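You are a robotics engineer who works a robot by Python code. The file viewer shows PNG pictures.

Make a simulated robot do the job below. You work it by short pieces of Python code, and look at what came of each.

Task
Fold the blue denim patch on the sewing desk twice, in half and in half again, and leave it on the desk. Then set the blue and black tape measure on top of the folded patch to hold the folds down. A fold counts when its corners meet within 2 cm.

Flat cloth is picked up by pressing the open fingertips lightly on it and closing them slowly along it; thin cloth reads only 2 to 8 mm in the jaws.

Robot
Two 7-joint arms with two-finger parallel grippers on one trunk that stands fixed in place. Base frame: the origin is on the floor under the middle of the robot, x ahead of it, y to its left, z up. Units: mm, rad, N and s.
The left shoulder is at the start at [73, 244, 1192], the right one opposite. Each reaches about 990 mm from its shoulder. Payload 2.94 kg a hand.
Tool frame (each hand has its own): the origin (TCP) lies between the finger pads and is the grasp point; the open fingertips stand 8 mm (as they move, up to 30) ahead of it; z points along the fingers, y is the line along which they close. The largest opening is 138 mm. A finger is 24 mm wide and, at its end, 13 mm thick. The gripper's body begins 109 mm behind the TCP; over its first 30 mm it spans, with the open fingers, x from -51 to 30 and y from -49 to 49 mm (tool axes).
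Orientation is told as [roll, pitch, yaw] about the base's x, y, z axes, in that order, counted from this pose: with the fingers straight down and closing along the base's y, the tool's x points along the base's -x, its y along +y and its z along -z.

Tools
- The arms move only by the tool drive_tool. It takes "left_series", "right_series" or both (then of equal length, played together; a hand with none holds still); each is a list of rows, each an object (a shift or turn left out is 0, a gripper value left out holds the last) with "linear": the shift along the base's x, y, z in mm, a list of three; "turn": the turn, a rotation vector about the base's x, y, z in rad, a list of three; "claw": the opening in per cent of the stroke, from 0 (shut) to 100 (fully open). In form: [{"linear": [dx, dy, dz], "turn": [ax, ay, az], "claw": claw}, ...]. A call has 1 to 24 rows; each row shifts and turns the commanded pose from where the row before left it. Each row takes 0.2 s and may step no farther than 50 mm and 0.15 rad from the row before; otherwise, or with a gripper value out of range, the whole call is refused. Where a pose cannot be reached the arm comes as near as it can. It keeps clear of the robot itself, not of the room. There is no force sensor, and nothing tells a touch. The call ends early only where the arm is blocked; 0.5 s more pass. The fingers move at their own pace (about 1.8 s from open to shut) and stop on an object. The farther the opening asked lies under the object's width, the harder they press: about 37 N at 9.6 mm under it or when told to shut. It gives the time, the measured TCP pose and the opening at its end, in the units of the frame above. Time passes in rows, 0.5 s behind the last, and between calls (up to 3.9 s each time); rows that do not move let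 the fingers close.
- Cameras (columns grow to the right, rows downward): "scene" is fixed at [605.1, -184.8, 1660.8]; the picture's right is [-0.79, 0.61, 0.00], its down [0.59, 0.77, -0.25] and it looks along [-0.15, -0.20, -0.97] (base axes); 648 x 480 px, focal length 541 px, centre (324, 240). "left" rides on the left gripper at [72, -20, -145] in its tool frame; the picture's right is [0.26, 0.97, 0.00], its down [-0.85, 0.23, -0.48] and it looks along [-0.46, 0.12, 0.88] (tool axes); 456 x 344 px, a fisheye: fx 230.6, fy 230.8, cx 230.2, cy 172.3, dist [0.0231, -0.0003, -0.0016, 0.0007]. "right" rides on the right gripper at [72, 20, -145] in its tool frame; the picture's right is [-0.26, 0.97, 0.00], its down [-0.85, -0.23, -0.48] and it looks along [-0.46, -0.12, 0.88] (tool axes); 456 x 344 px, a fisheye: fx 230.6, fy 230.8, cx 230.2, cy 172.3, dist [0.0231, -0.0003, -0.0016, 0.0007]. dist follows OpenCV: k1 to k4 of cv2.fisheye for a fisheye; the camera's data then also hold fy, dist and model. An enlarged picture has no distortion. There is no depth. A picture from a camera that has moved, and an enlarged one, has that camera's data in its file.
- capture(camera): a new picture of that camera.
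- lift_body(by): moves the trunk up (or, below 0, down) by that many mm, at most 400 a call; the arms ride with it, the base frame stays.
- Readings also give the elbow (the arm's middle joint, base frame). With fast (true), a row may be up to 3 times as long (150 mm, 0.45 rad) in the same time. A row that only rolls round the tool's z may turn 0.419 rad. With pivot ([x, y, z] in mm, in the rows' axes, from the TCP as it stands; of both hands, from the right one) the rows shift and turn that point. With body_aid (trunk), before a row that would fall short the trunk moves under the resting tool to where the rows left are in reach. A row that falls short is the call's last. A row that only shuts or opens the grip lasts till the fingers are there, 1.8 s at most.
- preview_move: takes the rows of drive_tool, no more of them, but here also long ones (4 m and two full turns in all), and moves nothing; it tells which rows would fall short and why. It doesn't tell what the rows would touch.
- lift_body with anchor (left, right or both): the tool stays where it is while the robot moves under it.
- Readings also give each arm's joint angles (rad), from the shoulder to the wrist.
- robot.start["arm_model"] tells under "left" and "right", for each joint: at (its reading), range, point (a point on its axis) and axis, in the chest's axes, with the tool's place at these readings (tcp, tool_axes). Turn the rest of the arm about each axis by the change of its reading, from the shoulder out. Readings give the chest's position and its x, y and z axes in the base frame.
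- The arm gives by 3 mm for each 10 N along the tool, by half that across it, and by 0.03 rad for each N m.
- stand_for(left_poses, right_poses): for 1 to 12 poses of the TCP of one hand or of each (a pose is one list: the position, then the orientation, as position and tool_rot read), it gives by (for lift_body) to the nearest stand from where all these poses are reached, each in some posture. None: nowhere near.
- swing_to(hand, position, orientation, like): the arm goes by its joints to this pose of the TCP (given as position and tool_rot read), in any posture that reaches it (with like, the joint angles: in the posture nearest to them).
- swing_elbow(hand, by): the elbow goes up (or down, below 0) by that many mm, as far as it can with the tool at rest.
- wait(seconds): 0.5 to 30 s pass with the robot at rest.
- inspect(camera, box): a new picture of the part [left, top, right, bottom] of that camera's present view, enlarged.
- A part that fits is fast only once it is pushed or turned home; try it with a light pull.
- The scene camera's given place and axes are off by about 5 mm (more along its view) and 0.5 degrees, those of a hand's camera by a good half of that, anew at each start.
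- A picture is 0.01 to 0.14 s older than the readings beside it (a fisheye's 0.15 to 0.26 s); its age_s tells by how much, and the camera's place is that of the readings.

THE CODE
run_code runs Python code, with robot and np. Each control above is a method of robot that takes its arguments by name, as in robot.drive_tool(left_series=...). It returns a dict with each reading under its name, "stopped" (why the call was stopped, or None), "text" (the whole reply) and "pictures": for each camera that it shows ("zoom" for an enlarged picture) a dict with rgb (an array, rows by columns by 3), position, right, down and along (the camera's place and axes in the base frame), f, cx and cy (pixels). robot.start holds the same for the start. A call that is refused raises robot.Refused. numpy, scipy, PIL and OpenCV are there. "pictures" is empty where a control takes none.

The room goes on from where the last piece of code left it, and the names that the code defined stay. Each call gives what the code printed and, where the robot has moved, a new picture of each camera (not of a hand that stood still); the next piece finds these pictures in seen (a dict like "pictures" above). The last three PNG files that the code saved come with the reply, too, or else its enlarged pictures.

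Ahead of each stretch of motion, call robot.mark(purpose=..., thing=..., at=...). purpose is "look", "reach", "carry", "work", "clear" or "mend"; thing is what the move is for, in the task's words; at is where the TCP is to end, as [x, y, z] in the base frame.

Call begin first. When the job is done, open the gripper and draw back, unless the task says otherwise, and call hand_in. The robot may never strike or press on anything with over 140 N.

Request:
begin()

```text
The code runs in /workdir/runs/start0.
time_s: 0.0
left_position: [507.5, -58.9, 991.9]
left_tool_rot: [0.0, 0.001, 0.001]
left_finger_gap: 137.8
left_joint angles: [1.361, 0.372, -0.855, 1.881, 1.421, -2.009, 1.662]
left_elbow: [439.0, 263.5, 1107.5]
right_position: [340.4, -470.1, 937.3]
right_tool_rot: [0.001, 0.0, 0.0]
right_finger_gap: 138.0
right_joint angles: [-0.482, 1.539, 0.583, 2.438, 1.613, -1.585, 0.717]
right_elbow: [17.1, -622.6, 1188.8]
trunk travel left (down, up): [-350.0, 384.0]
chest position: [31.1, -1.4, 1179.1]
chest axes: [[0.9963, -0.0004, -0.0854], [0.0004, 1.0, 0.0004], [0.0854, -0.0004, 0.9963]]
at 0 s; pictures: scene, right, left
```

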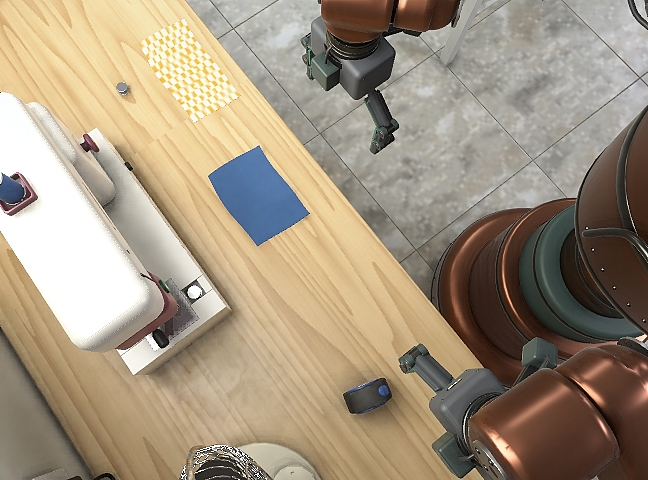

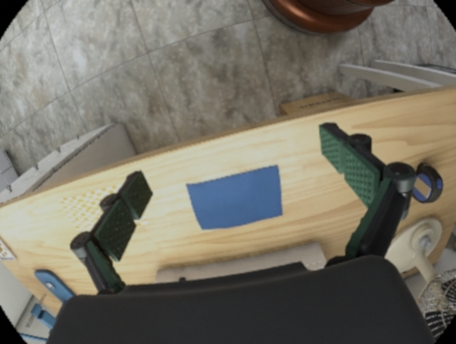

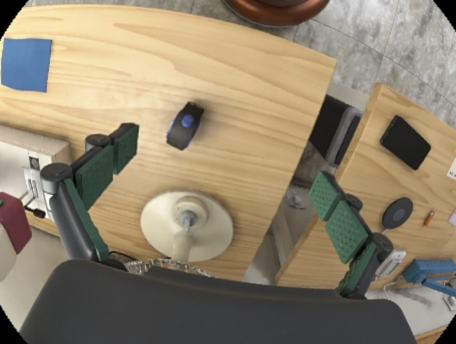

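```python
import numpy as np, cv2
from PIL import Image
S=robot.start
print(S.keys())
for k,v in S['pictures'].items():
    print(k,{a:(b if a!='rgb' else b.shape) for a,b in v.items()})
print(S['arm_model'])
z1=robot.inspect(camera='scene',box=[190,130,330,260])
z2=robot.inspect(camera='scene',box=[320,355,420,435])
print(z1['text'])
print({a:(b if a!='rgb' else b.shape) for a,b in z1['pictures']['zoom'].items()})
```

```text
dict_keys(['stopped', 'text', 'time_s', 'left_position', 'left_tool_rot', 'left_finger_gap', 'left_joint angles', 'left_elbow', 'right_position', 'right_tool_rot', 'right_finger_gap', 'right_joint angles', 'right_elbow', 'trunk travel left (down, up)', 'chest position', 'chest axes', 'pictures', 'arm_model'])
scene {'position': array([ 605.1, -184.8, 1660.8]), 'right': array([-0.7924,  0.61  ,  0.    ]), 'down': array([ 0.5901,  0.7665, -0.2535]), 'along': array([-0.1547, -0.2009, -0.9673]), 'f': 540.9, 'cx': 324.0, 'cy': 240.0, 'age_s': 0.106, 'rgb': (480, 648, 3)}
right {'position': array([ 266.2, -450.2, 1082.3]), 'right': array([2.608e-01, 9.653e-01, 9.000e-04]), 'down': array([ 0.8492, -0.2299,  0.4752]), 'along': array([ 0.459 , -0.1232, -0.8798]), 'f': 230.6, 'cx': 230.2, 'cy': 172.3, 'fy': 230.8, 'dist': array([ 0.0231, -0.0003, -0.0016,  0.0007]), 'model': 'fisheye', 'age_s': 0.21, 'rgb': (344, 456, 3)}
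left {'position': array([ 433.4,  -80.2, 1137. ]), 'right': array([-2.593e-01,  9.658e-01,  2.000e-04]), 'down': array([0.8494, 0.228 , 0.476 ]), 'along': array([ 0.4596,  0.1236, -0.8795]), 'f': 230.6, 'cx': 230.2, 'cy': 172.3, 'fy': 230.8, 'dist': array([ 0.0231, -0.0003, -0.0016,  0.0007]), 'model': 'fisheye', 'age_s': 0.159, 'rgb': (344, 456, 3)}
{'left': {'at': [1.36171, 0.37245, -0.85521, 1.88094, 1.42052, -2.0087, 1.66068], 'range': [[-1.15192, 2.96706], [-0.40143, 2.56563], [-2.56563, 2.56563], [0.03491, 2.51327], [-2.86234, 2.86234], [-2.00713, 2.00713], [-3.00197, 3.00197]], 'point': [[19.7, 175.4, 0.0], [41.0, 244.2, 16.5], [150.6, 258.9, -3.3], [412.4, 264.3, -37.4], [430.7, 159.8, 7.0], [468.1, -58.1, 110.3], [472.7, -58.1, 55.5]], 'axis': [[0.0, -0.9555, -0.2952], [0.2073, -0.2887, 0.9347], [-0.9757, -0.1303, 0.1761], [-0.1099, -0.4044, -0.908], [0.1174, 0.9018, -0.4158], [-0.9923, 0.09, -0.0848], [-0.0851, 0.0003, 0.9964]], 'slides': [False, False, False, False, False, False, False], 'tcp': [489.9, -58.2, -145.8], 'tool_axes': [[-0.9964, 0.0003, -0.0851], [0.0003, 1.0, -0.0002], [0.0851, -0.0003, -0.9964]]}, 'right': {'at': [-0.48084, 1.53921, 0.58329, 2.43857, 1.61251, -1.58563, 0.7175], 'range': [[-1.15192, 2.96706], [-0.40143, 2.56563], [-2.56563, 2.56563], [0.03491, 2.51327], [-2.86234, 2.86234], [-2.00713, 2.00713], [-3.00197, 3.00197]], 'point': [[19.7, -174.5, 0.1], [9.6, -247.7, 2.5], [-7.4, -358.7, 3.0], [-15.8, -622.5, 8.0], [87.7, -573.6, 19.8], [306.7, -468.3, 41.9], [311.3, -468.4, -12.9]], 'axis': [[-0.0001, -0.9552, 0.2959], [-0.8867, 0.1369, 0.4416], [-0.1506, -0.9886, 0.004], [-0.1236, 0.0228, 0.9921], [0.749, 0.6579, 0.0782], [0.6555, -0.753, 0.057], [0.0853, -0.0012, -0.9964]], 'slides': [False, False, False, False, False, False, False],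 'tcp': [328.6, -468.6, -214.2], 'tool_axes': [[-0.9964, -0.0007, -0.0853], [-0.0006, 1.0, -0.0012], [0.0853, -0.0012, -0.9964]]}}
3.69 times; it has an f, cx and cy of its own
{'position': array([ 605.1, -184.8, 1660.8]), 'right': array([-0.7924,  0.61  ,  0.    ]), 'down': array([ 0.5901,  0.7665, -0.2535]), 'along': array([-0.1547, -0.2009, -0.9673]), 'f': 1997.4, 'cx': 560.3, 'cy': 406.2, 'age_s': 0.106, 'rgb': (480, 648, 3)}
at 0 s; pictures: 002_zoom.png, 003_zoom.png
```

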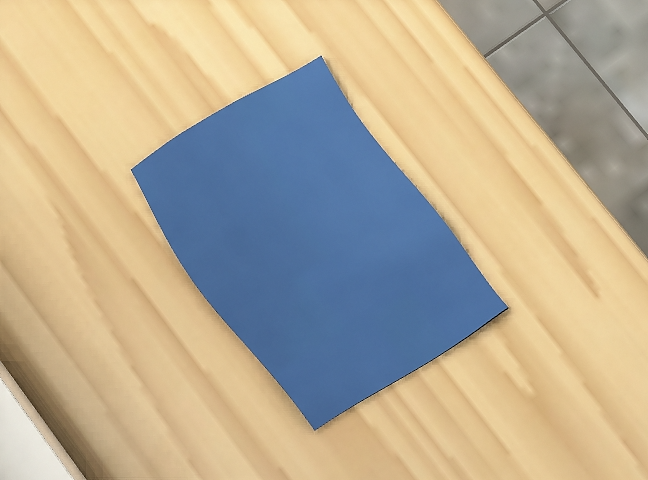

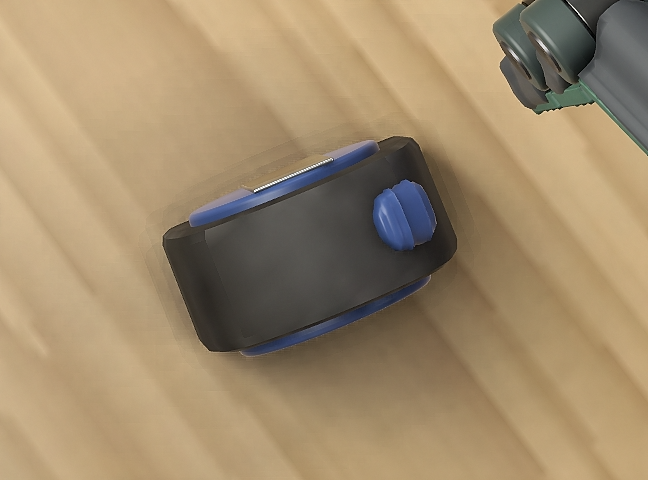

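```python
zs=z1['pictures']['zoom']; zt=z2['pictures']['zoom']
zr=robot.inspect(camera='right',box=[170,145,300,245])['pictures']['zoom']
zl=robot.inspect(camera='left',box=[145,90,230,160])['pictures']['zoom']
zl2=robot.inspect(camera='left',box=[0,25,90,105])['pictures']['zoom']
for z in (zr,zl,zl2): print({a:(b if a!='rgb' else b.shape) for a,b in z.items()})
```

```text
{'position': array([ 266.2, -450.2, 1082.3]), 'right': array([2.608e-01, 9.653e-01, 9.000e-04]), 'down': array([ 0.8492, -0.2299,  0.4752]), 'along': array([ 0.459 , -0.1232, -0.8798]), 'f': 763.9, 'cx': 210.0, 'cy': 146.5, 'age_s': 0.21, 'rgb': (456, 456, 3)}
{'position': array([ 433.4,  -80.2, 1137. ]), 'right': array([-2.593e-01,  9.658e-01,  2.000e-04]), 'down': array([0.8494, 0.228 , 0.476 ]), 'along': array([ 0.4596,  0.1236, -0.8795]), 'f': 1134.8, 'cx': 457.0, 'cy': 478.4, 'age_s': 0.159, 'rgb': (456, 456, 3)}
{'position': array([ 433.4,  -80.2, 1137. ]), 'right': array([-2.593e-01,  9.658e-01,  2.000e-04]), 'down': array([0.8494, 0.228 , 0.476 ]), 'along': array([ 0.4596,  0.1236, -0.8795]), 'f': 252.9, 'cx': 542.0, 'cy': 542.0, 'age_s': 0.159, 'rgb': (456, 456, 3)}
at 0 s; pictures: 004_zoom.png, 005_zoom.png, 006_zoom.png
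```

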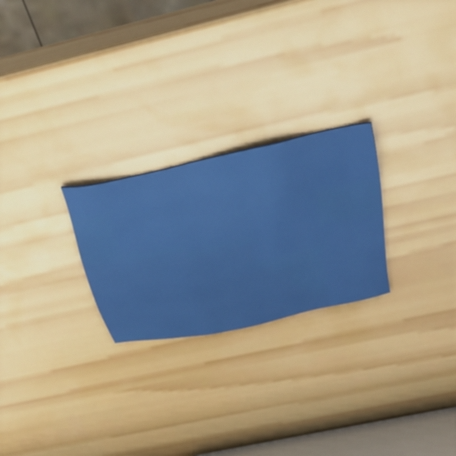

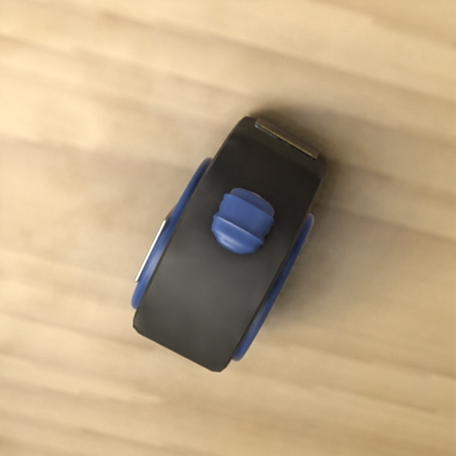

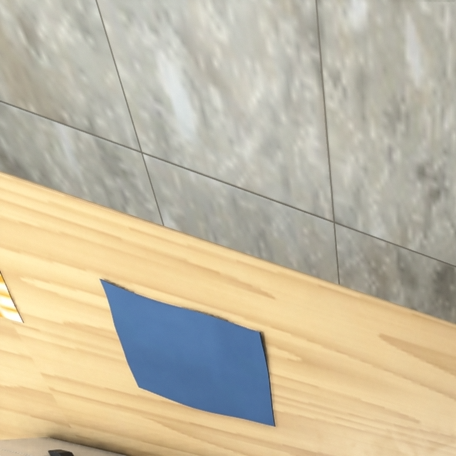

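```python
def ray(c,u,v):
    if c.get('model')=='fisheye':
        K=np.array([[c['f'],0,c['cx']],[0,c['fy'],c['cy']],[0,0,1.]])
        p=cv2.fisheye.undistortPoints(np.array([[[u,v]]],float),K,np.array(c['dist'],float))[0,0]
        x,y=p
    else:
        x=(u-c['cx'])/c['f']; y=(v-c['cy'])/c['f']
    d=x*np.array(c['right'])+y*np.array(c['down'])+np.array(c['along'])
    return np.array(c['position'],float),d/np.linalg.norm(d)
def onz(c,u,v,z):
    p,d=ray(c,u,v); return p+d*(z-p[2])/d[2]
def tri(obs):
    A=np.zeros((3,3));b=np.zeros(3);R=[]
    for c,u,v in obs:
        p,d=ray(c,u,v);M=np.eye(3)-np.outer(d,d);A+=M;b+=M@p;R.append((p,M))
    X=np.linalg.solve(A,b)
    return X,[round(float(np.linalg.norm(M@(X-p))),1) for p,M in R]
def proj(c,X):
    d=np.array(X,float)-c['position']; q=np.array([d@c['right'],d@c['down'],d@c['along']])
    if c.get('model')=='fisheye':
        K=np.array([[c['f'],0,c['cx']],[0,c['fy'],c['cy']],[0,0,1.]])
        return cv2.fisheye.projectPoints(q.reshape(1,1,3),np.zeros(3),np.zeros(3),K,np.array(c['dist'],float))[0][0,0]
    return np.array([c['cx']+c['f']*q[0]/q[2],c['cy']+c['f']*q[1]/q[2]])
np.set_printoptions(precision=1,suppress=True)
cs={'near-R':[(zs,322,56),(zr,62,187),(zl2,100,279)],
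'near-L':[(zs,508,308),(zr,371,122),(zl2,261,332)],
'far-L':[(zs,315,431),(zr,389,292),(zl2,275,426)],
'far-R':[(zs,131,170),(zr,115,342),(zl2,138,386)]}
for k,o in cs.items():
    print(k,tri(o),tri(o[:2]),tri(o[1:]),tri([o[0],o[2]]))
print('button',tri([(zt,403,215),(zl,242,218)]))
print('corners', tri([(zt,164,238),(zl,133,325)]),tri([(zt,207,349),(zl,220,372)]),tri([(zt,413,138),(zl,247,117)]))
print('clip', tri([(zt,254,191),(zl,137,281)]),tri([(zt,333,159),(zl,166,220)]))
```

```text
near-R (array([ 442.6, -580.3,  754.1]), [5.4, 6.0, 1.5]) (array([ 443.7, -581.1,  750.8]), [5.5, 5.5]) (array([ 440. , -573.5,  758.8]), [2.1, 2.1]) (array([ 442.5, -588.4,  748.8]), [0.9, 0.9])
near-L (array([ 447.3, -422.3,  753.8]), [5.2, 4.8, 1.1]) (array([ 448. , -422.3,  752.9]), [5.0, 5.0]) (array([ 444.9, -418.9,  756.6]), [1.4, 1.4]) (array([ 447.6, -429.3,  745.4]), [1.3, 1.3])
far-L (array([ 555.1, -430.1,  751.6]), [5.1, 5.4, 1.5]) (array([ 556.4, -429.8,  749.7]), [5.1, 5.1]) (array([ 551.2, -426.3,  755.2]), [1.9, 1.9]) (array([ 556.9, -436.7,  745.1]), [1.1, 1.1])
far-R (array([ 549.9, -588.9,  752.2]), [5.8, 6.8, 2.7]) (array([ 552.2, -589.7,  748.3]), [6.0, 6.0]) (array([ 544.4, -580.9,  758. ]), [2.4, 2.4]) (array([ 550.9, -597.5,  747.1]), [1.5, 1.5])
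button (array([ 541.2, -118.6,  797.3]), [0.0, 0.0])
corners (array([ 593.1, -150.4,  776.6]), [0.4, 0.4]) (array([ 601.8, -120.5,  777.1]), [1.7, 1.7]) (array([ 522.7, -128.6,  747.9]), [0.3, 0.3])
clip (array([ 568. , -146.4,  800.1]), [0.3, 0.3]) (array([ 546.9, -140.4,  799.7]), [0.1, 0.1])
at 0 s; pictures: none, as the robot has not moved
```

```python
from scipy.spatial.transform import Rotation as Rot
R0=np.diag([-1.,1,-1])
def Rtool(rpy): return Rot.from_euler('xyz',rpy).as_matrix()@R0
za=robot.inspect(camera='scene',box=[295,20,425,165])['pictures']['zoom']
zb=robot.inspect(camera='right',box=[60,150,180,290])['pictures']['zoom']
zc=robot.inspect(camera='right',box=[300,110,430,270])['pictures']['zoom']
sc=S['pictures']['scene']
for nm,(u,v,z) in {'base corner':(232,310,750),'base top R':(97,128,800),'body':(160,295,1030),'desk edge1':(215,40,750),'desk edge2':(440,315,750),'yellow1':(192,122,750),'yellow2':(240,96,750),'fan':(290,447,760)}.items(): print(nm,onz(sc,u,v,z))
print(robot.stand_for(left_poses=[[475,-465,810,0,0,0]]))
print(robot.stand_for(left_poses=[[475,-465,810,-0.7,0,0]]))
print(robot.stand_for(right_poses=[[497,-565,780,0,0,0],[497,-450,780,-0.8,0,0],[535,-465,780,0,0,1.57],[565,-130,800,0,0,0]]))
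```

```text
base corner [ 656.5 -371.9  750. ]
base top R [ 657.5 -764.1  800. ]
body [ 697.6 -380.4 1030. ]
desk edge1 [ 382.8 -817.9  750. ]
desk edge2 [ 384.5 -151.9  750. ]
yellow1 [ 515.2 -701.1  750. ]
yellow2 [ 414.1 -690.6  750. ]
fan [ 707.5 -139.   760. ]
{'stopped': None, 'text': 'by: None', 'by': None, 'pictures': {}}
{'stopped': None, 'text': 'by: -300.0', 'by': -300.0, 'pictures': {}}
{'stopped': None, 'text': 'by: 100.0', 'by': 100.0, 'pictures': {}}
at 0 s; pictures: scene, 007_zoom.png, 008_zoom.png, 009_zoom.png
```

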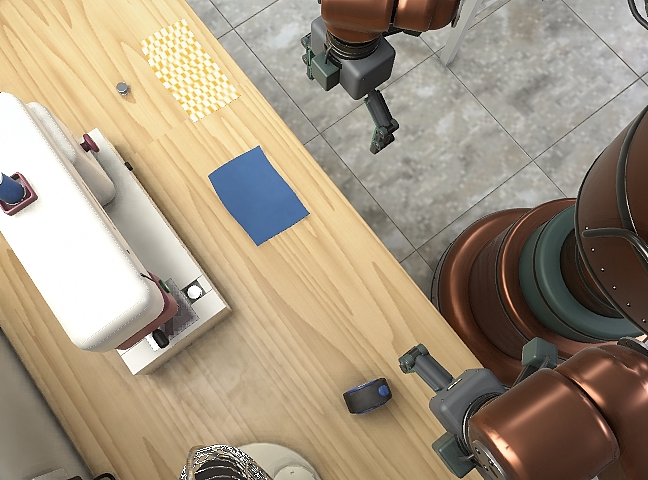

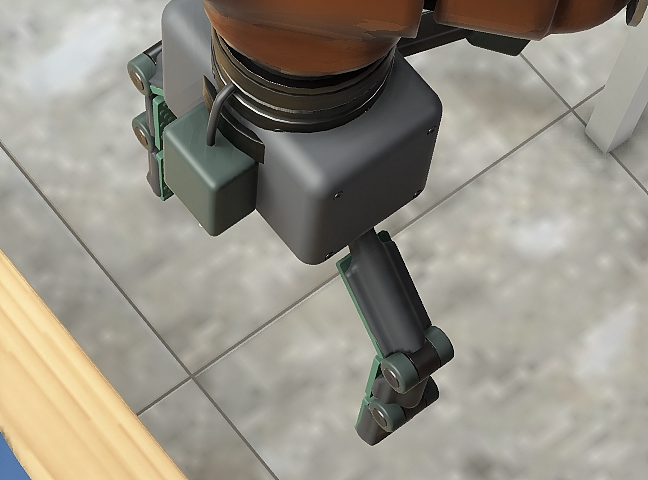

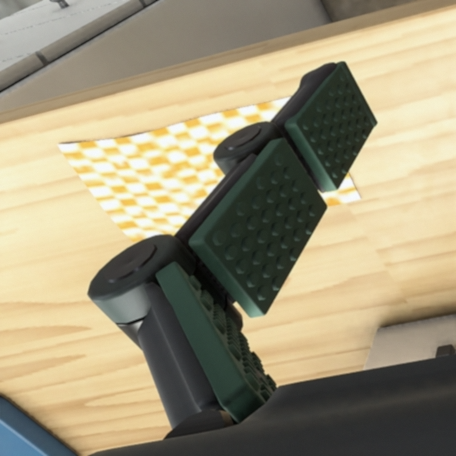

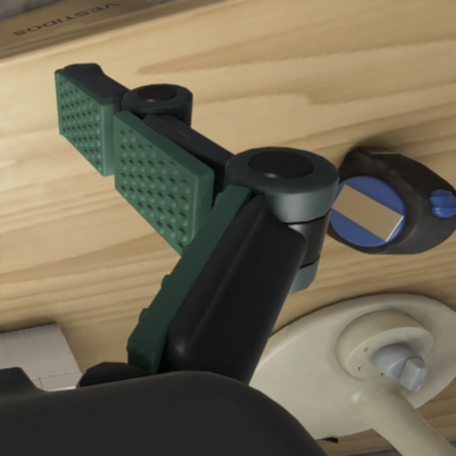

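```python
def st(p,hand='right'):
    return robot.stand_for(**{hand+'_poses':[p]})['by']
for p in [[497,-565,780,0,0,0],[497,-450,780,-0.4,0,0],[497,-450,780,-0.8,0,0],[497,-445,780,0,0,0],[497,-565,780,0.8,0,0],[535,-465,780,0,0,1.57],[535,-465,780,0,0,-1.57],[565,-130,800,0,0,0],[460,-465,780,0.8,0,-1.57],[460,-465,780,-0.8,0,1.57]]:
    print(p,st(p))
for rows in ([{'linear':[157,-95,-157]},{'linear':[0,115,0],'turn':[-0.8,0,0]}],[{'linear':[157,25,-157]},{'linear':[0,-115,0],'turn':[0.8,0,0]}]):
    print(robot.preview_move(right_series=rows)['text'])
```

```text
[497, -565, 780, 0, 0, 0] 0.0
[497, -450, 780, -0.4, 0, 0] 0.0
[497, -450, 780, -0.8, 0, 0] 0.0
[497, -445, 780, 0, 0, 0] 0.0
[497, -565, 780, 0.8, 0, 0] -300.0
[535, -465, 780, 0, 0, 1.57] 0.0
[535, -465, 780, 0, 0, -1.57] 0.0
[565, -130, 800, 0, 0, 0] 100.0
[460, -465, 780, 0.8, 0, -1.57] 0.0
[460, -465, 780, -0.8, 0, 1.57] 0.0
every row is in reach
every row is in reach
at 0 s; pictures: scene
```

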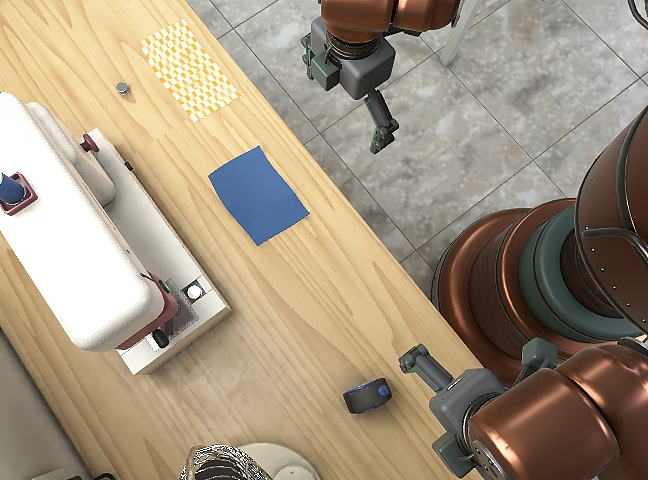

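```python
cmd={'right':[np.array(S['right_position'],float),Rot.from_euler('xyz',[0,0,0])],'left':[np.array(S['left_position'],float),Rot.from_euler('xyz',[0,0,0])]}
claw={'right':100.,'left':100.}
def rows_for(hand,poses):
    p,r=cmd[hand]; rows=[]
    for P,Q,c in poses:
        row={'linear':[float(a) for a in np.array(P)-p],'turn':[float(a) for a in (Q*r.inv()).as_rotvec()]}
        if c is not None: row['claw']=float(c)
        rows.append(row); p=np.array(P,float); r=Q
    return rows
def ease(n):
    t=np.arange(1,n+1)/n; return 0.5*t+0.5*(3*t*t-2*t**3)
def line(p0,r0,p1,r1,n,c0=None,c1=None,es=True):
    rv=(r1*r0.inv()).as_rotvec(); out=[]
    for s in (ease(n) if es else np.arange(1,n+1)/n):
        out.append((np.array(p0)+(np.array(p1)-np.array(p0))*s,Rot.from_rotvec(rv*s)*r0,None if c1 is None else (c1 if c0 is None else c0+(c1-c0)*s)))
    return out
def go(hand,poses,**kw):
    global last
    r=robot.drive_tool(**{hand+'_series':rows_for(hand,poses)},**kw)
    cmd[hand]=[np.array(poses[-1][0],float),poses[-1][1]]
    for P,Q,c in poses:
        if c is not None: claw[hand]=c
    last=r
    print('stopped',r['stopped'],'cmd',cmd[hand][0],'meas',r[hand+'_position'],r[hand+'_tool_rot'],'gap',r[hand+'_finger_gap'],'t',r['time_s'])
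    return r
E=lambda r,p,y: Rot.from_euler('xyz',[r,p,y])
robot.mark(purpose='reach',thing='blue denim patch',at=[497,-568,830])
r=go('right',line(*cmd['right'],[497,-568,830],E(0,0,-0.05),8,None,34))
print(r['text'])
```

```text
stopped None cmd [ 497. -568.  830.] meas [498.5, -567.6, 828.0] [0.0, 0.004, -0.052] gap 47.1 t 2.5
time_s: 2.5
left_position: [507.7, -58.7, 992.2]
left_tool_rot: [0.002, 0.001, 0.0]
left_finger_gap: 137.8
left_joint angles: [1.356, 0.372, -0.86, 1.88, 1.415, -2.004, 1.656]
left_elbow: [438.8, 264.1, 1110.0]
right_position: [498.5, -567.6, 828.0]
right_tool_rot: [0.0, 0.004, -0.052]
right_finger_gap: 47.1
right_joint angles: [0.358, 1.403, -0.386, 1.799, 1.395, -1.491, 0.445]
right_elbow: [142.8, -606.4, 1119.9]
right joints allow a turn about the tool's z of: [2.793, -3.316]
trunk travel left (down, up): [-350.0, 384.0]
chest position: [29.9, -0.8, 1184.0]
chest axes: [[0.9965, 0.0001, -0.0832], [-0.0001, 1.0, 0.0005], [0.0832, -0.0005, 0.9965]]
at 3 s; pictures: scene, right
```

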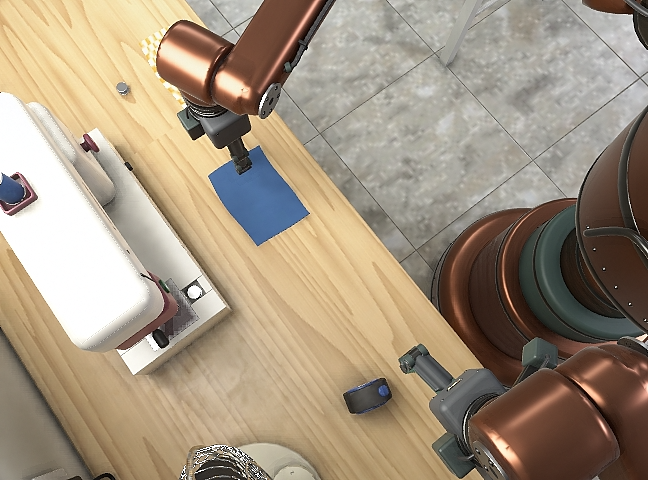

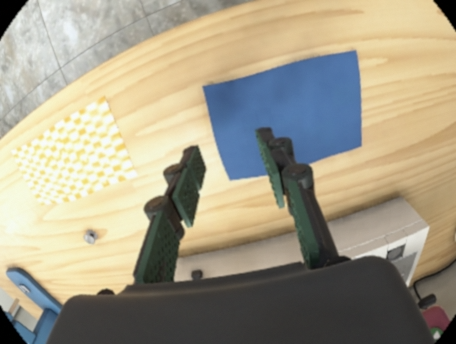

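```python
h1=robot.capture(camera='right'); print(h1['text'])
r1=h1['pictures']['right']
za=robot.inspect(camera='right',box=[185,35,375,195])['pictures']['zoom']
zb=robot.inspect(camera='right',box=[165,110,305,230])['pictures']['zoom']
zc=robot.inspect(camera='scene',box=[190,120,330,260])['pictures']['zoom']
for z in (za,zb,zc): print({a:(b if a!='rgb' else b.shape) for a,b in z.items()})
```

```text
taken
{'position': array([ 426.2, -545.3,  974.7]), 'right': array([ 0.3,  1. , -0. ]), 'down': array([ 0.8, -0.3,  0.5]), 'along': array([ 0.5, -0.1, -0.9]), 'f': 433.3, 'cx': 96.8, 'cy': 373.4, 'age_s': 0.22, 'rgb': (456, 456, 3)}
{'position': array([ 426.2, -545.3,  974.7]), 'right': array([ 0.3,  1. , -0. ]), 'down': array([ 0.8, -0.3,  0.5]), 'along': array([ 0.5, -0.1, -0.9]), 'f': 712.4, 'cx': 211.3, 'cy': 235.7, 'age_s': 0.22, 'rgb': (456, 456, 3)}
{'position': array([ 605.1, -184.8, 1660.8]), 'right': array([-0.8,  0.6,  0. ]), 'down': array([ 0.6,  0.8, -0.3]), 'along': array([-0.2, -0.2, -1. ]), 'f': 1854.7, 'cx': 543.4, 'cy': 411.4, 'age_s': 0.083, 'rgb': (480, 648, 3)}
at 3 s; pictures: 030_zoom.png, 031_zoom.png, 032_zoom.png
```

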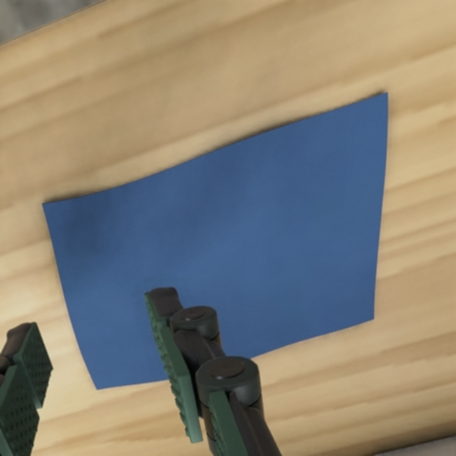

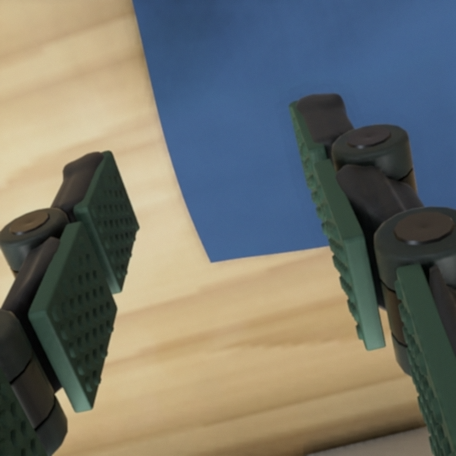

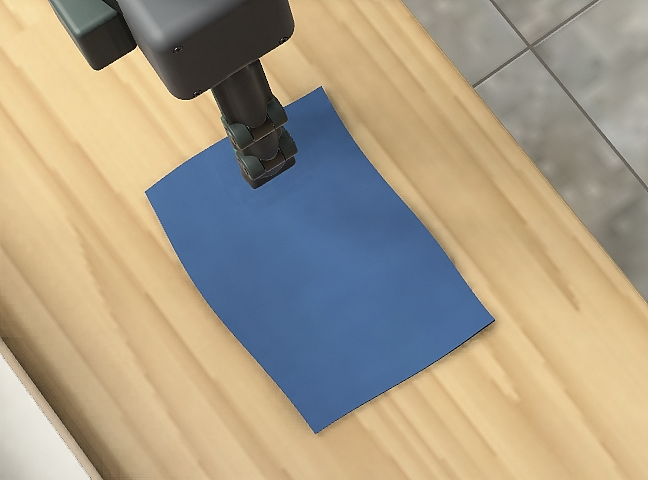

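```python
np.set_printoptions(precision=2,suppress=True)
zr2=za
cs2={'near-R':(42,204),'near-L':(388,92),'far-L':(374,319),'far-R':(97,389)}
for k in cs:
    print(k,tri([cs[k][1],(zr2,*cs2[k])]))
def totool(r,X,hand='right'):
    return Rtool(r[hand+'_tool_rot']).T@(np.array(X)-np.array(r[hand+'_position']))
def tipon(c,r,u,v,axis,val,hand='right'):
    p,d=ray(c,u,v); R=Rtool(r[hand+'_tool_rot']); p=totool(r,p,hand); d=R.T@d
    return p+d*(val-p[axis])/d[axis]
# finger tips, gap 47
print('L finger near corner',tipon(zb,r,110,151,0,12),tipon(zb,r,110,151,1,-23.5))
print('L finger far corner',tipon(zb,r,139,227,0,-12),tipon(zb,r,139,227,1,-23.5))
print('R finger near corner',tipon(zb,r,289,104,0,12))
# start, gap 138
r0p=S['pictures']['right']
print(tipon(r0p,S,140,171,1,-69),tipon(r0p,S,152,193,1,-69),tipon(r0p,S,319,126,1,69),tipon(r0p,S,321,152,1,69))
print(totool(r,zb['position']))
```

```text
near-R (array([ 444.88, -578.94,  744.46]), [1.4, 1.4])
near-L (array([ 448.33, -417.47,  747.27]), [0.1, 0.1])
far-L (array([ 558.94, -424.6 ,  744.2 ]), [0.5, 0.5])
far-R (array([ 558.83, -588.17,  737.12]), [0.6, 0.6])
L finger near corner [ 12.   -26.51  33.09] [ 16.14 -23.5   21.1 ]
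L finger far corner [-12.   -26.04  32.91] [ -7.1  -23.5   22.69]
R finger near corner [12.   22.81 33.79]
[ 14.73 -69.     6.34] [ -7.57 -69.     8.1 ] [15.33 69.    5.16] [-6.14 69.    6.94]
[  73.95   18.51 -146.41]
at 3 s; pictures: none, as the robot has not moved
```

```python
from scipy.optimize import least_squares
zsc=zc
def pert(c,x,Rt=None):
    # x: 3 shift, 3 rot, in the frame Rt (tool) or base
    Rt=np.eye(3) if Rt is None else Rt
    c2=dict(c); dR=Rot.from_rotvec(Rt@x[3:6]).as_matrix()
    c2['position']=np.array(c['position'])+Rt@x[:3]
    for k in('right','down','along'): c2[k]=dR@np.array(c[k])
    return c2
Rr0=Rtool(S['right_tool_rot']);Rr1=Rtool(r['right_tool_rot']);Rl0=Rtool(S['left_tool_rot'])
off=totool(S,S['pictures']['right']['position']);print(off)
T1=np.array(zb['position'])-Rr1@off; T0=np.array(S['right_position'])
print(T1)
zfl=None
def res(x):
    xr,xl,xs=x[:6],x[6:12],x[12:18]; zt47=x[18]; P=x[19:31].reshape(4,3); dz=x[31]; x1=x[32:38]
    e=[]
    def add(c,X,uv,sig): e.extend((proj(c,X)-np.array(uv))/sig)
    for i,k in enumerate(cs):
        add(pert(zs,xs),P[i],cs[k][0][1:],2); add(pert(zr,xr,Rr0),P[i],cs[k][1][1:],2); add(pert(zl2,xl,Rl0),P[i],cs[k][2][1:],2); add(pert(zr2,xr+x1,Rr1),P[i],cs2[k],2)
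        e.append((P[i,2]-dz)/1.5)
    c=pert(zb,xr,Rr1)
    for t,uv in [((12,-23.5,zt47),(110,151)),((-12,-23.5,zt47),(139,227)),((12,23.5,zt47),(289,104))]: add(c,T1+Rr1@np.array(t),uv,4)
    c=pert(r0p,xr,Rr0)
    for t,uv in [((12,-69,8),(140,171)),((-12,-69,8),(152,193)),((12,69,8),(319,126)),((-12,69,8),(321,152))]: add(c,T0+Rr0@np.array(t),uv,1.5)
    e.extend(xr/[3,3,3,.005,.005,.005]);e.extend(xl/[3,3,3,.005,.005,.005]);e.extend(xs/[5,5,8,.009,.009,.009]);e.extend(x1/[.7,.7,.7,.002,.002,.002]);e.append((zt47-28)/2)
    return np.array(e)
x0=np.zeros(38);x0[18]=28;x0[19:31]=np.array([[445,-579,745],[448,-418,745],[559,-425,745],[558,-588,745]]).ravel();x0[31]=745
sol=least_squares(res,x0,x_scale='jac');x=sol.x
cov=np.linalg.inv(sol.jac.T@sol.jac)
np.set_printoptions(precision=4,suppress=True)
print(sol.cost,x[:6],x[6:12],x[12:18],x[18],x[19:31].reshape(4,3),x[31],np.sqrt(cov[31,31]),x[32:],sep='\n')
XR,XL,XS=x[:6].copy(),x[6:12].copy(),x[12:18].copy()
np.set_printoptions(precision=1,suppress=True)
zq=robot.inspect(camera='right',box=[195,50,285,110])
zq=robot.inspect(camera='scene',box=[250,180,320,250])
```

```text
[  74.2    20.04 -144.98]
[ 498.68 -569.14  829.42]
9.045614525371944
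[-2.4401  0.6936  0.2608  0.0046 -0.0044  0.0044]
[-2.7224  2.1856  1.7025 -0.0046 -0.0026 -0.0035]
[ 0.0201  1.5022 -2.6129  0.0062 -0.0011  0.0015]
27.557787629046928
[[ 446.63   -578.6183  749.3088]
 [ 451.5157 -419.3683  749.5461]
 [ 559.7006 -427.1031  748.701 ]
 [ 554.2854 -586.4094  749.1131]]
749.1672512516851
2.2967718271861677
[ 0.2559  0.4818  0.216  -0.0008  0.0006 -0.0003]
at 3 s; pictures: 033_zoom.png, 034_zoom.png
```

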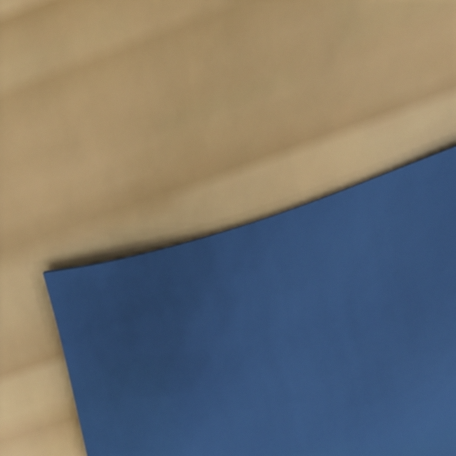

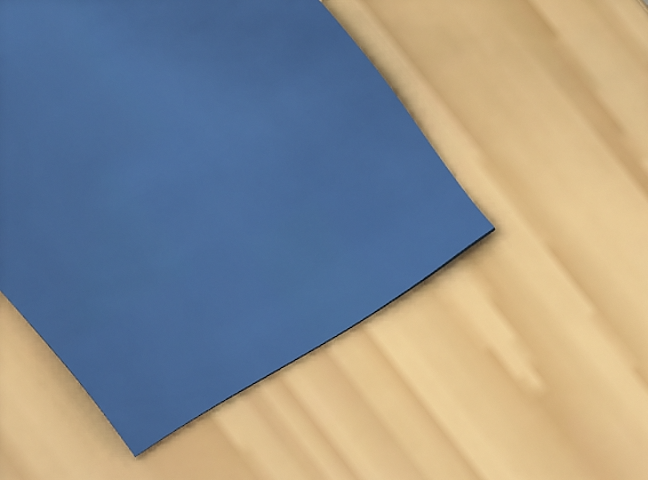

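```python
def cal(c,name,rd=None):
    if name=='scene': return pert(c,XS)
    # tool frame from the camera's own axes
    c0=S['pictures'][name]; Rc0=np.array([c0['right'],c0['down'],c0['along']]).T; Rc=np.array([c['right'],c['down'],c['along']]).T
    Rt=Rc@Rc0.T@Rtool(S[name+'_tool_rot'])
    return pert(c,XR if name=='right' else XL,Rt)
def projN(c,X):
    d=X-c['position']; q=np.stack([d@c['right'],d@c['down'],d@c['along']],-1)
    if c.get('model')=='fisheye':
        rr=np.hypot(q[...,0],q[...,1]); th=np.arctan2(rr,q[...,2]); k=c['dist']
        td=th*(1+k[0]*th**2+k[1]*th**4+k[2]*th**6+k[3]*th**8)
        return c['cx']+c['f']*td*q[...,0]/rr, c['cy']+c['fy']*td*q[...,1]/rr
    return c['cx']+c['f']*q[...,0]/q[...,2], c['cy']+c['f']*q[...,1]/q[...,2]
def top(c,z,xr=(420,590),yr=(-630,-390),s=4,fn=None):
    xs=np.arange(xr[0],xr[1],1/s); ys=np.arange(yr[0],yr[1],1/s)
    X=np.stack(list(np.meshgrid(xs,ys,indexing='ij'))+[np.full((len(xs),len(ys)),float(z))],-1)
    u,v=projN(c,X); im=cv2.remap(np.ascontiguousarray(c['rgb']),u.astype('f'),v.astype('f'),cv2.INTER_CUBIC); ov=im.copy()
    for a in range(-(-xr[0]//20)*20,xr[1],20):
        cv2.line(ov,(0,int((a-xr[0])*s)),(ov.shape[1],int((a-xr[0])*s)),(255,255,255),1); cv2.putText(im,str(a),(0,int((a-xr[0])*s)),0,0.4,(255,0,0));cv2.putText(ov,str(a),(0,int((a-xr[0])*s)),0,0.4,(255,0,0))
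    for a in range(-(-yr[0]//20)*20,yr[1],20):
        cv2.line(ov,(int((a-yr[0])*s),0),(int((a-yr[0])*s),ov.shape[0]),(255,255,255),1); cv2.putText(im,str(a),(int((a-yr[0])*s),10),0,0.4,(255,0,0));cv2.putText(ov,str(a),(int((a-yr[0])*s),10),0,0.4,(255,0,0))
    im=cv2.addWeighted(im,0.65,ov,0.35,0)
    if fn: Image.fromarray(im).save(fn)
    return im
top(cal(zs,'scene'),749,fn='t1.png'); top(cal(zr2,'right'),749,fn='t2.png')
cb=cal(zb,'right')
print(tipon(cb,{'right_position':T1,'right_tool_rot':r['right_tool_rot']},110,151,0,12),tipon(cb,{'right_position':T1,'right_tool_rot':r['right_tool_rot']},139,227,0,-12),tipon(cb,{'right_position':T1,'right_tool_rot':r['right_tool_rot']},289,104,0,12))
```

```text
[ 12.  -23.3  26.3] [-12.  -23.5  28.3] [12.  23.8 26.6]
at 3 s; pictures: t1.png, t2.png
```

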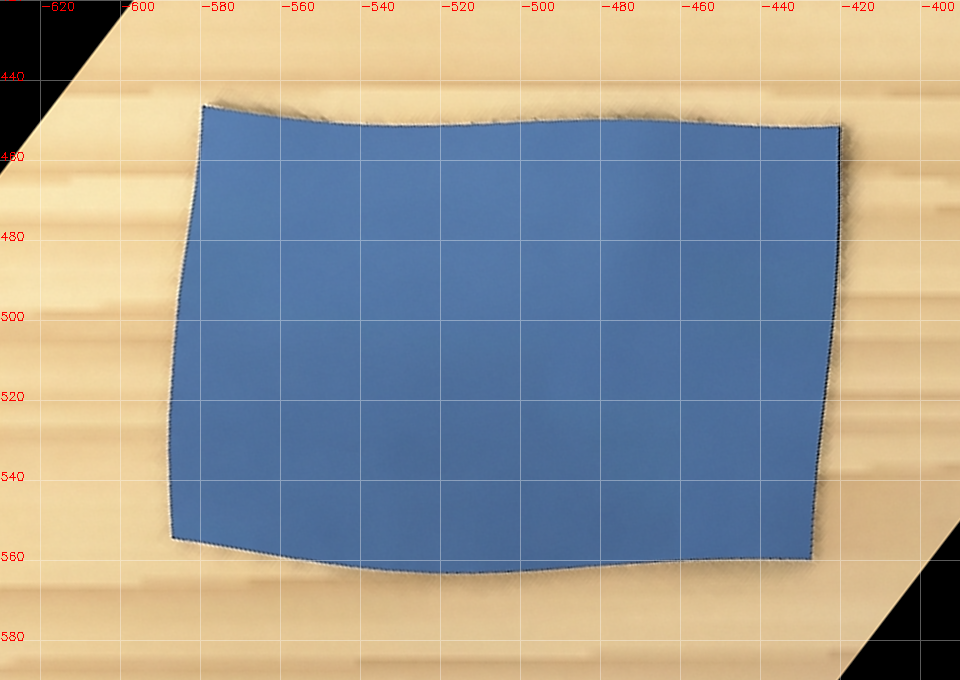

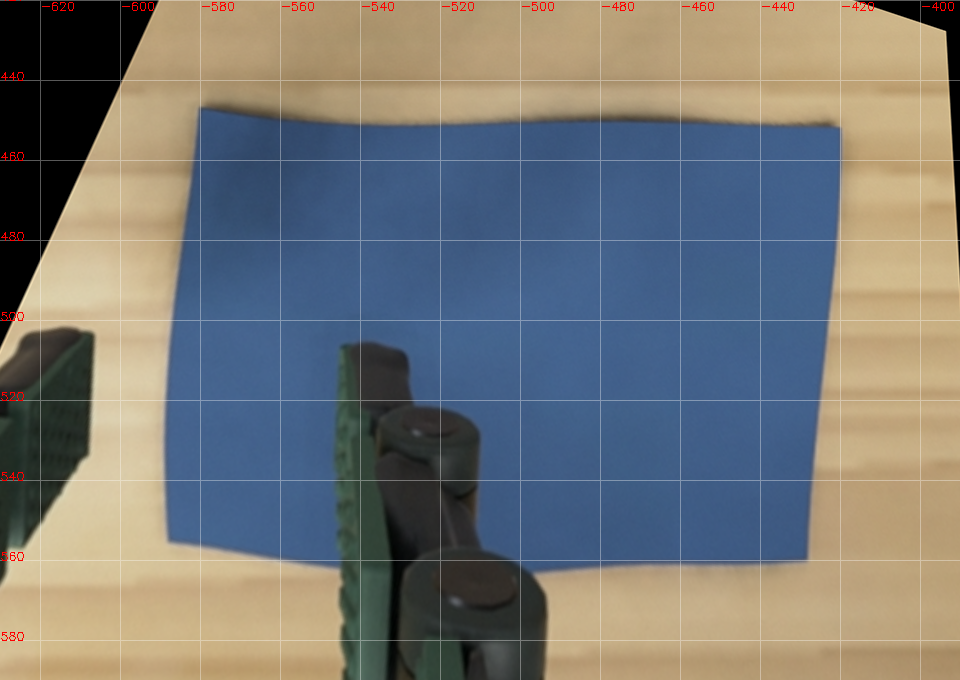

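```python
robot.mark(purpose='reach',thing='blue denim patch',at=[500,-560,777])
Q=E(0,0,-0.045)
ps=line(*cmd['right'],[500,-560,786],Q,4,None,26)+line([500,-560,786],Q,[500,-560,777],Q,3,es=False)
r=go('right',ps)
w=robot.wait(seconds=0.5); print(w['right_position'],w['right_tool_rot'],w['right_finger_gap'])
zq=robot.inspect(camera='right',box=[165,90,305,220])['pictures']['zoom']
zq2=robot.inspect(camera='scene',box=[195,130,315,250])['pictures']['zoom']
```

```text
stopped None cmd [ 500. -560.  777.] meas [501.1, -559.3, 781.2] [-0.004, 0.001, -0.046] gap 36.2 t 4.2
[501.0, -559.3, 781.2] [-0.004, 0.001, -0.046] 36.2
at 5 s; pictures: scene, right, 037_zoom.png, 038_zoom.png
```

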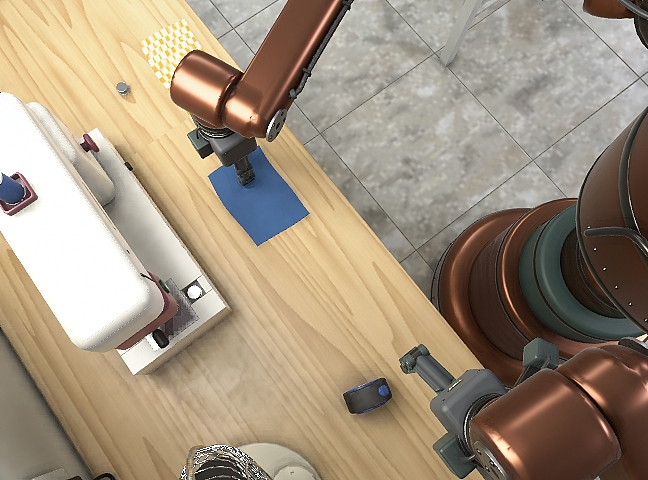

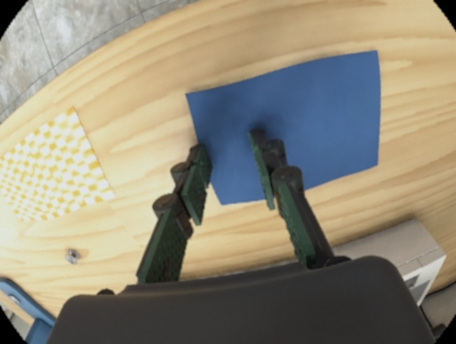

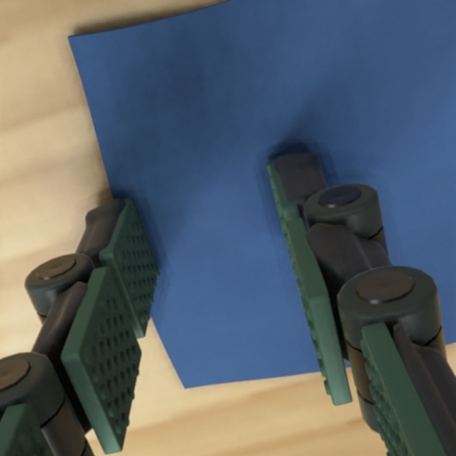

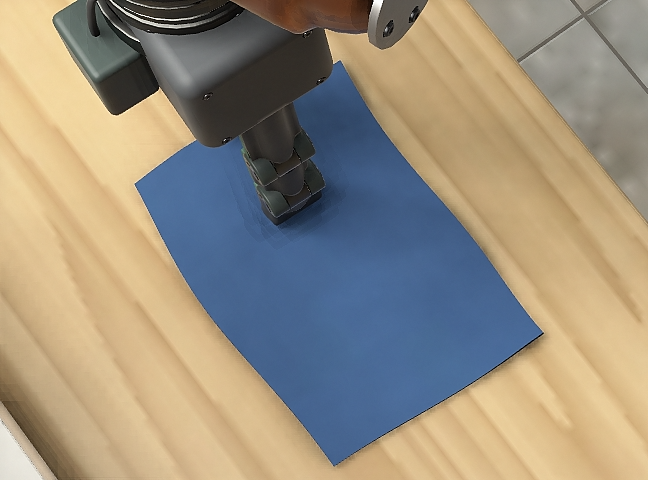

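```python
robot.mark(purpose='reach',thing='blue denim patch',at=[500,-560,779])
P=np.array([500,-560,779.])
ps=[(P+[0,0,-0.7],Q,22)]+[(P,Q,c) for c in (18,14,10,6,3,0)]
r=go('right',ps)
zq=robot.inspect(camera='right',box=[165,70,315,220])['pictures']['zoom']
zq2=robot.inspect(camera='scene',box=[195,130,315,250])['pictures']['zoom']
```

```text
stopped None cmd [ 500. -560.  779.] meas [499.9, -559.3, 778.8] [-0.002, 0.005, -0.045] gap 2.8 t 21.4
at 21 s; pictures: scene, right, 041_zoom.png, 042_zoom.png
```

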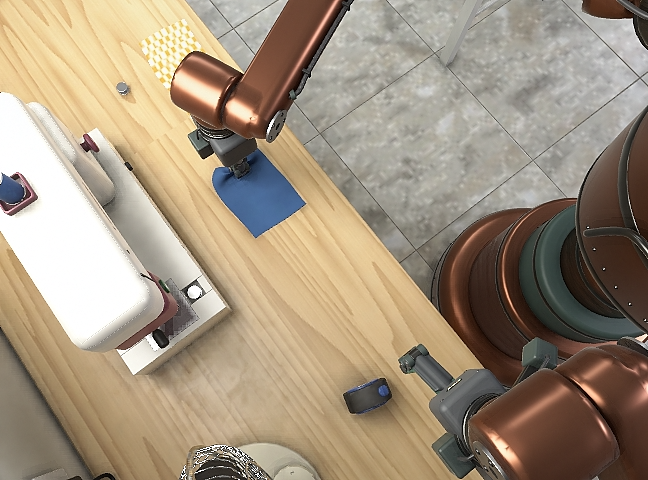

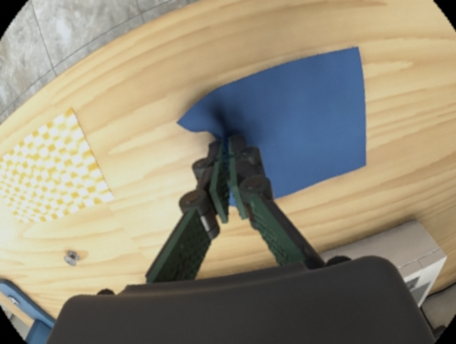

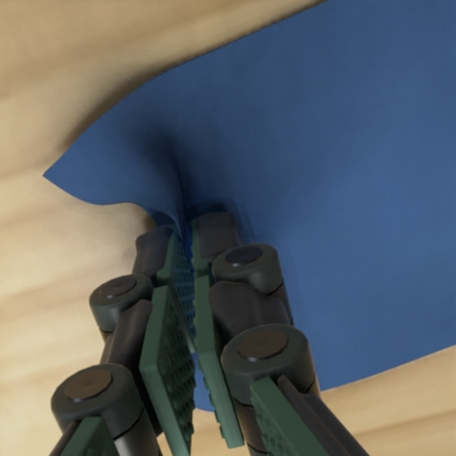

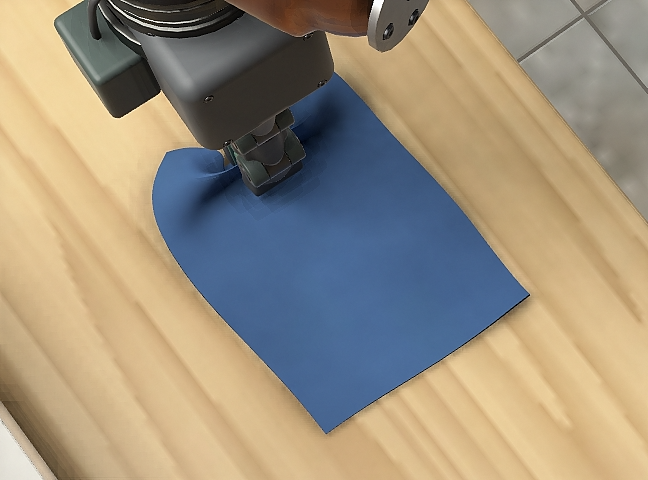

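```python
top(cal(zq2,'scene'),751,fn='t1.png'); top(cal(robot.capture(camera='right')['pictures']['right'],'right'),751,fn='t2.png')
TIP=27.5
def tcp_from_tip(tip,Q): return np.array(tip)-TIP*(Q.as_matrix()@R0)[:,2]
def arc(t0,t1,H,Q0,tiltvec,n):
    out=[]
    for s in ease(n):
        ph=np.pi*s; u=(1-np.cos(ph))/2
        u=0.75*u+0.25*s
        tip=np.array(t0)+(np.array(t1)-np.array(t0))*u; tip[2]=t0[2]+(t1[2]-t0[2])*s+H*np.sin(ph)
        k=max(0,(s-0.1)/0.9)
        Qk=Rot.from_rotvec(np.array(tiltvec)*k)*Q0
        out.append((tcp_from_tip(tip,Qk),Qk,None))
    return out
ax=Q.apply([-1,0,0])
ps=arc([500,-560,751.5],[504.5,-484,773],27,Q,ax*1.0,16)
for p in ps: print(p[0],p[1].as_euler('xyz'))
print(robot.preview_move(right_series=rows_for('right',ps))['text'])
```

```text
[ 500.1 -559.1  782.9] [ 0.  0. -0.]
[ 500.2 -557.4  787.8] [ 0.  0. -0.]
[ 500.4 -553.4  793.5] [-0.  0. -0.]
[ 500.7 -547.4  799.3] [-0.1  0.  -0. ]
[ 501.1 -539.8  804.7] [-0.2  0.  -0. ]
[ 501.6 -530.8  809.3] [-0.3 -0.  -0. ]
[ 502.2 -520.8  812.5] [-0.4  0.  -0. ]
[ 502.8 -510.2  814.1] [-0.4  0.  -0. ]
[ 503.4 -499.7  813.8] [-0.5  0.  -0. ]
[ 503.9 -489.9  811.9] [-0.6  0.  -0. ]
[ 504.4 -481.3  808.6] [-0.7  0.  -0. ]
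[ 504.8 -474.3  804.4] [-0.8  0.  -0. ]
[ 505.1 -468.8  799.7] [-0.8  0.  -0. ]
[ 505.3 -464.9  795.2] [-0.9  0.  -0. ]
[ 505.5 -462.4  791.1] [-1.  0. -0.]
[ 505.5 -460.9  787.9] [-1. -0. -0.]
every row is in reach
at 21 s; pictures: scene, t1.png, t2.png
```

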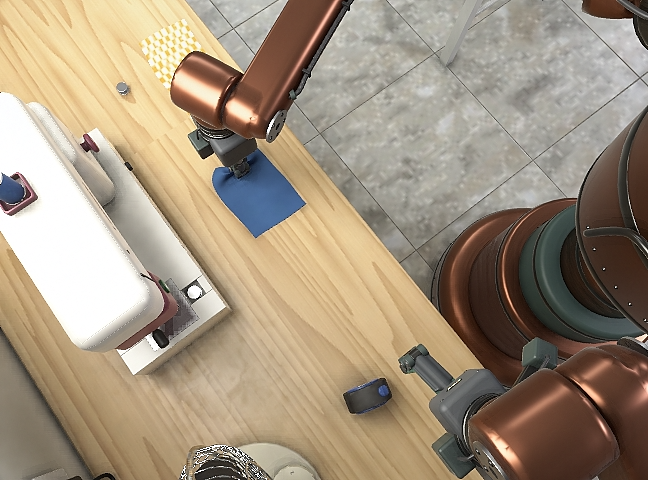

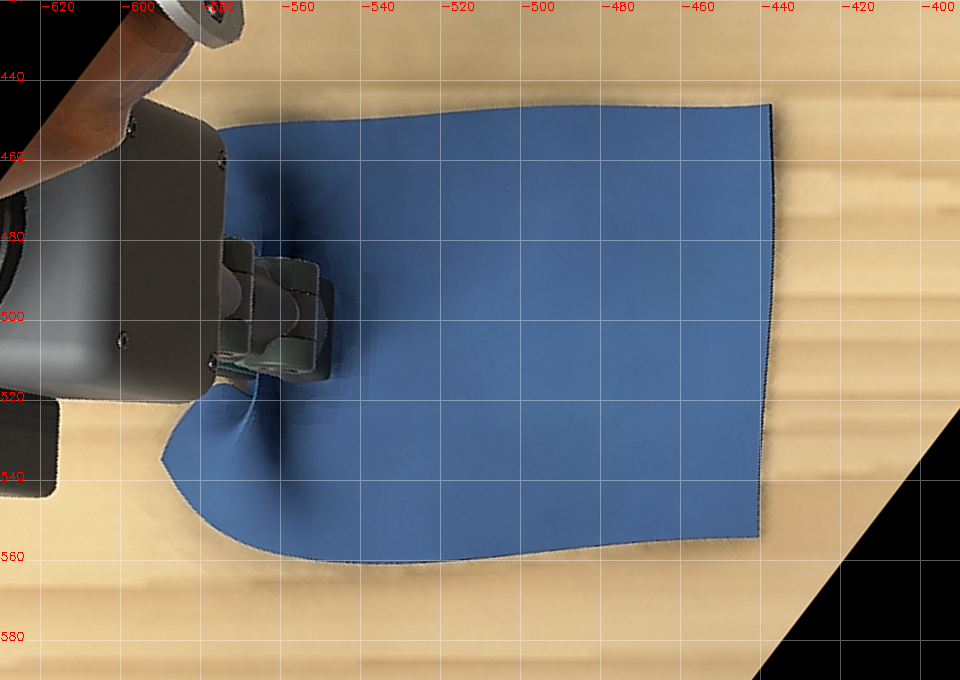

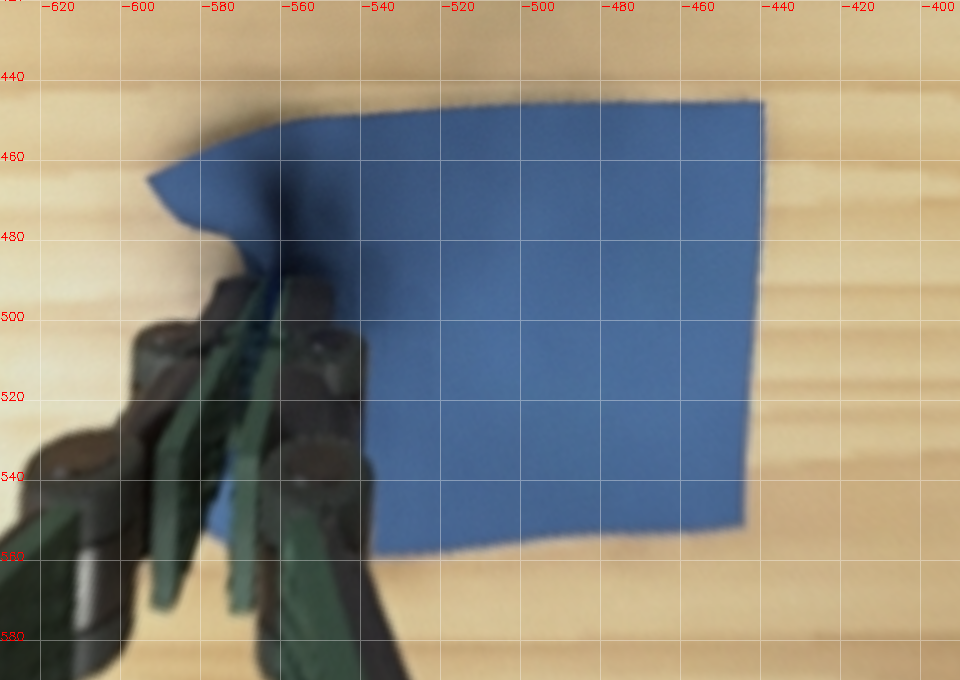

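```python
ps=arc([500,-560,751.5],[500,-481,772],27,Q,ax*1.0,16)
robot.mark(purpose='work',thing='blue denim patch',at=[float(a) for a in ps[-1][0]])
r=go('right',ps)
print(r['right_joint angles'])
zq=robot.inspect(camera='right',box=[140,50,340,250])['pictures']['zoom']
zq2=robot.inspect(camera='scene',box=[205,140,325,260])['pictures']['zoom']
zq3=robot.inspect(camera='left',box=[0,35,70,105])['pictures']['zoom']
```

```text
stopped None cmd [ 501.  -457.9  786.9] meas [500.3, -456.9, 786.2] [-0.996, 0.0, -0.043] gap 2.8 t 25.2
[1.112, 1.023, -1.642, 1.923, 0.885, -2.009, 1.332]
at 25 s; pictures: scene, right, 048_zoom.png, 049_zoom.png, 050_zoom.png
```

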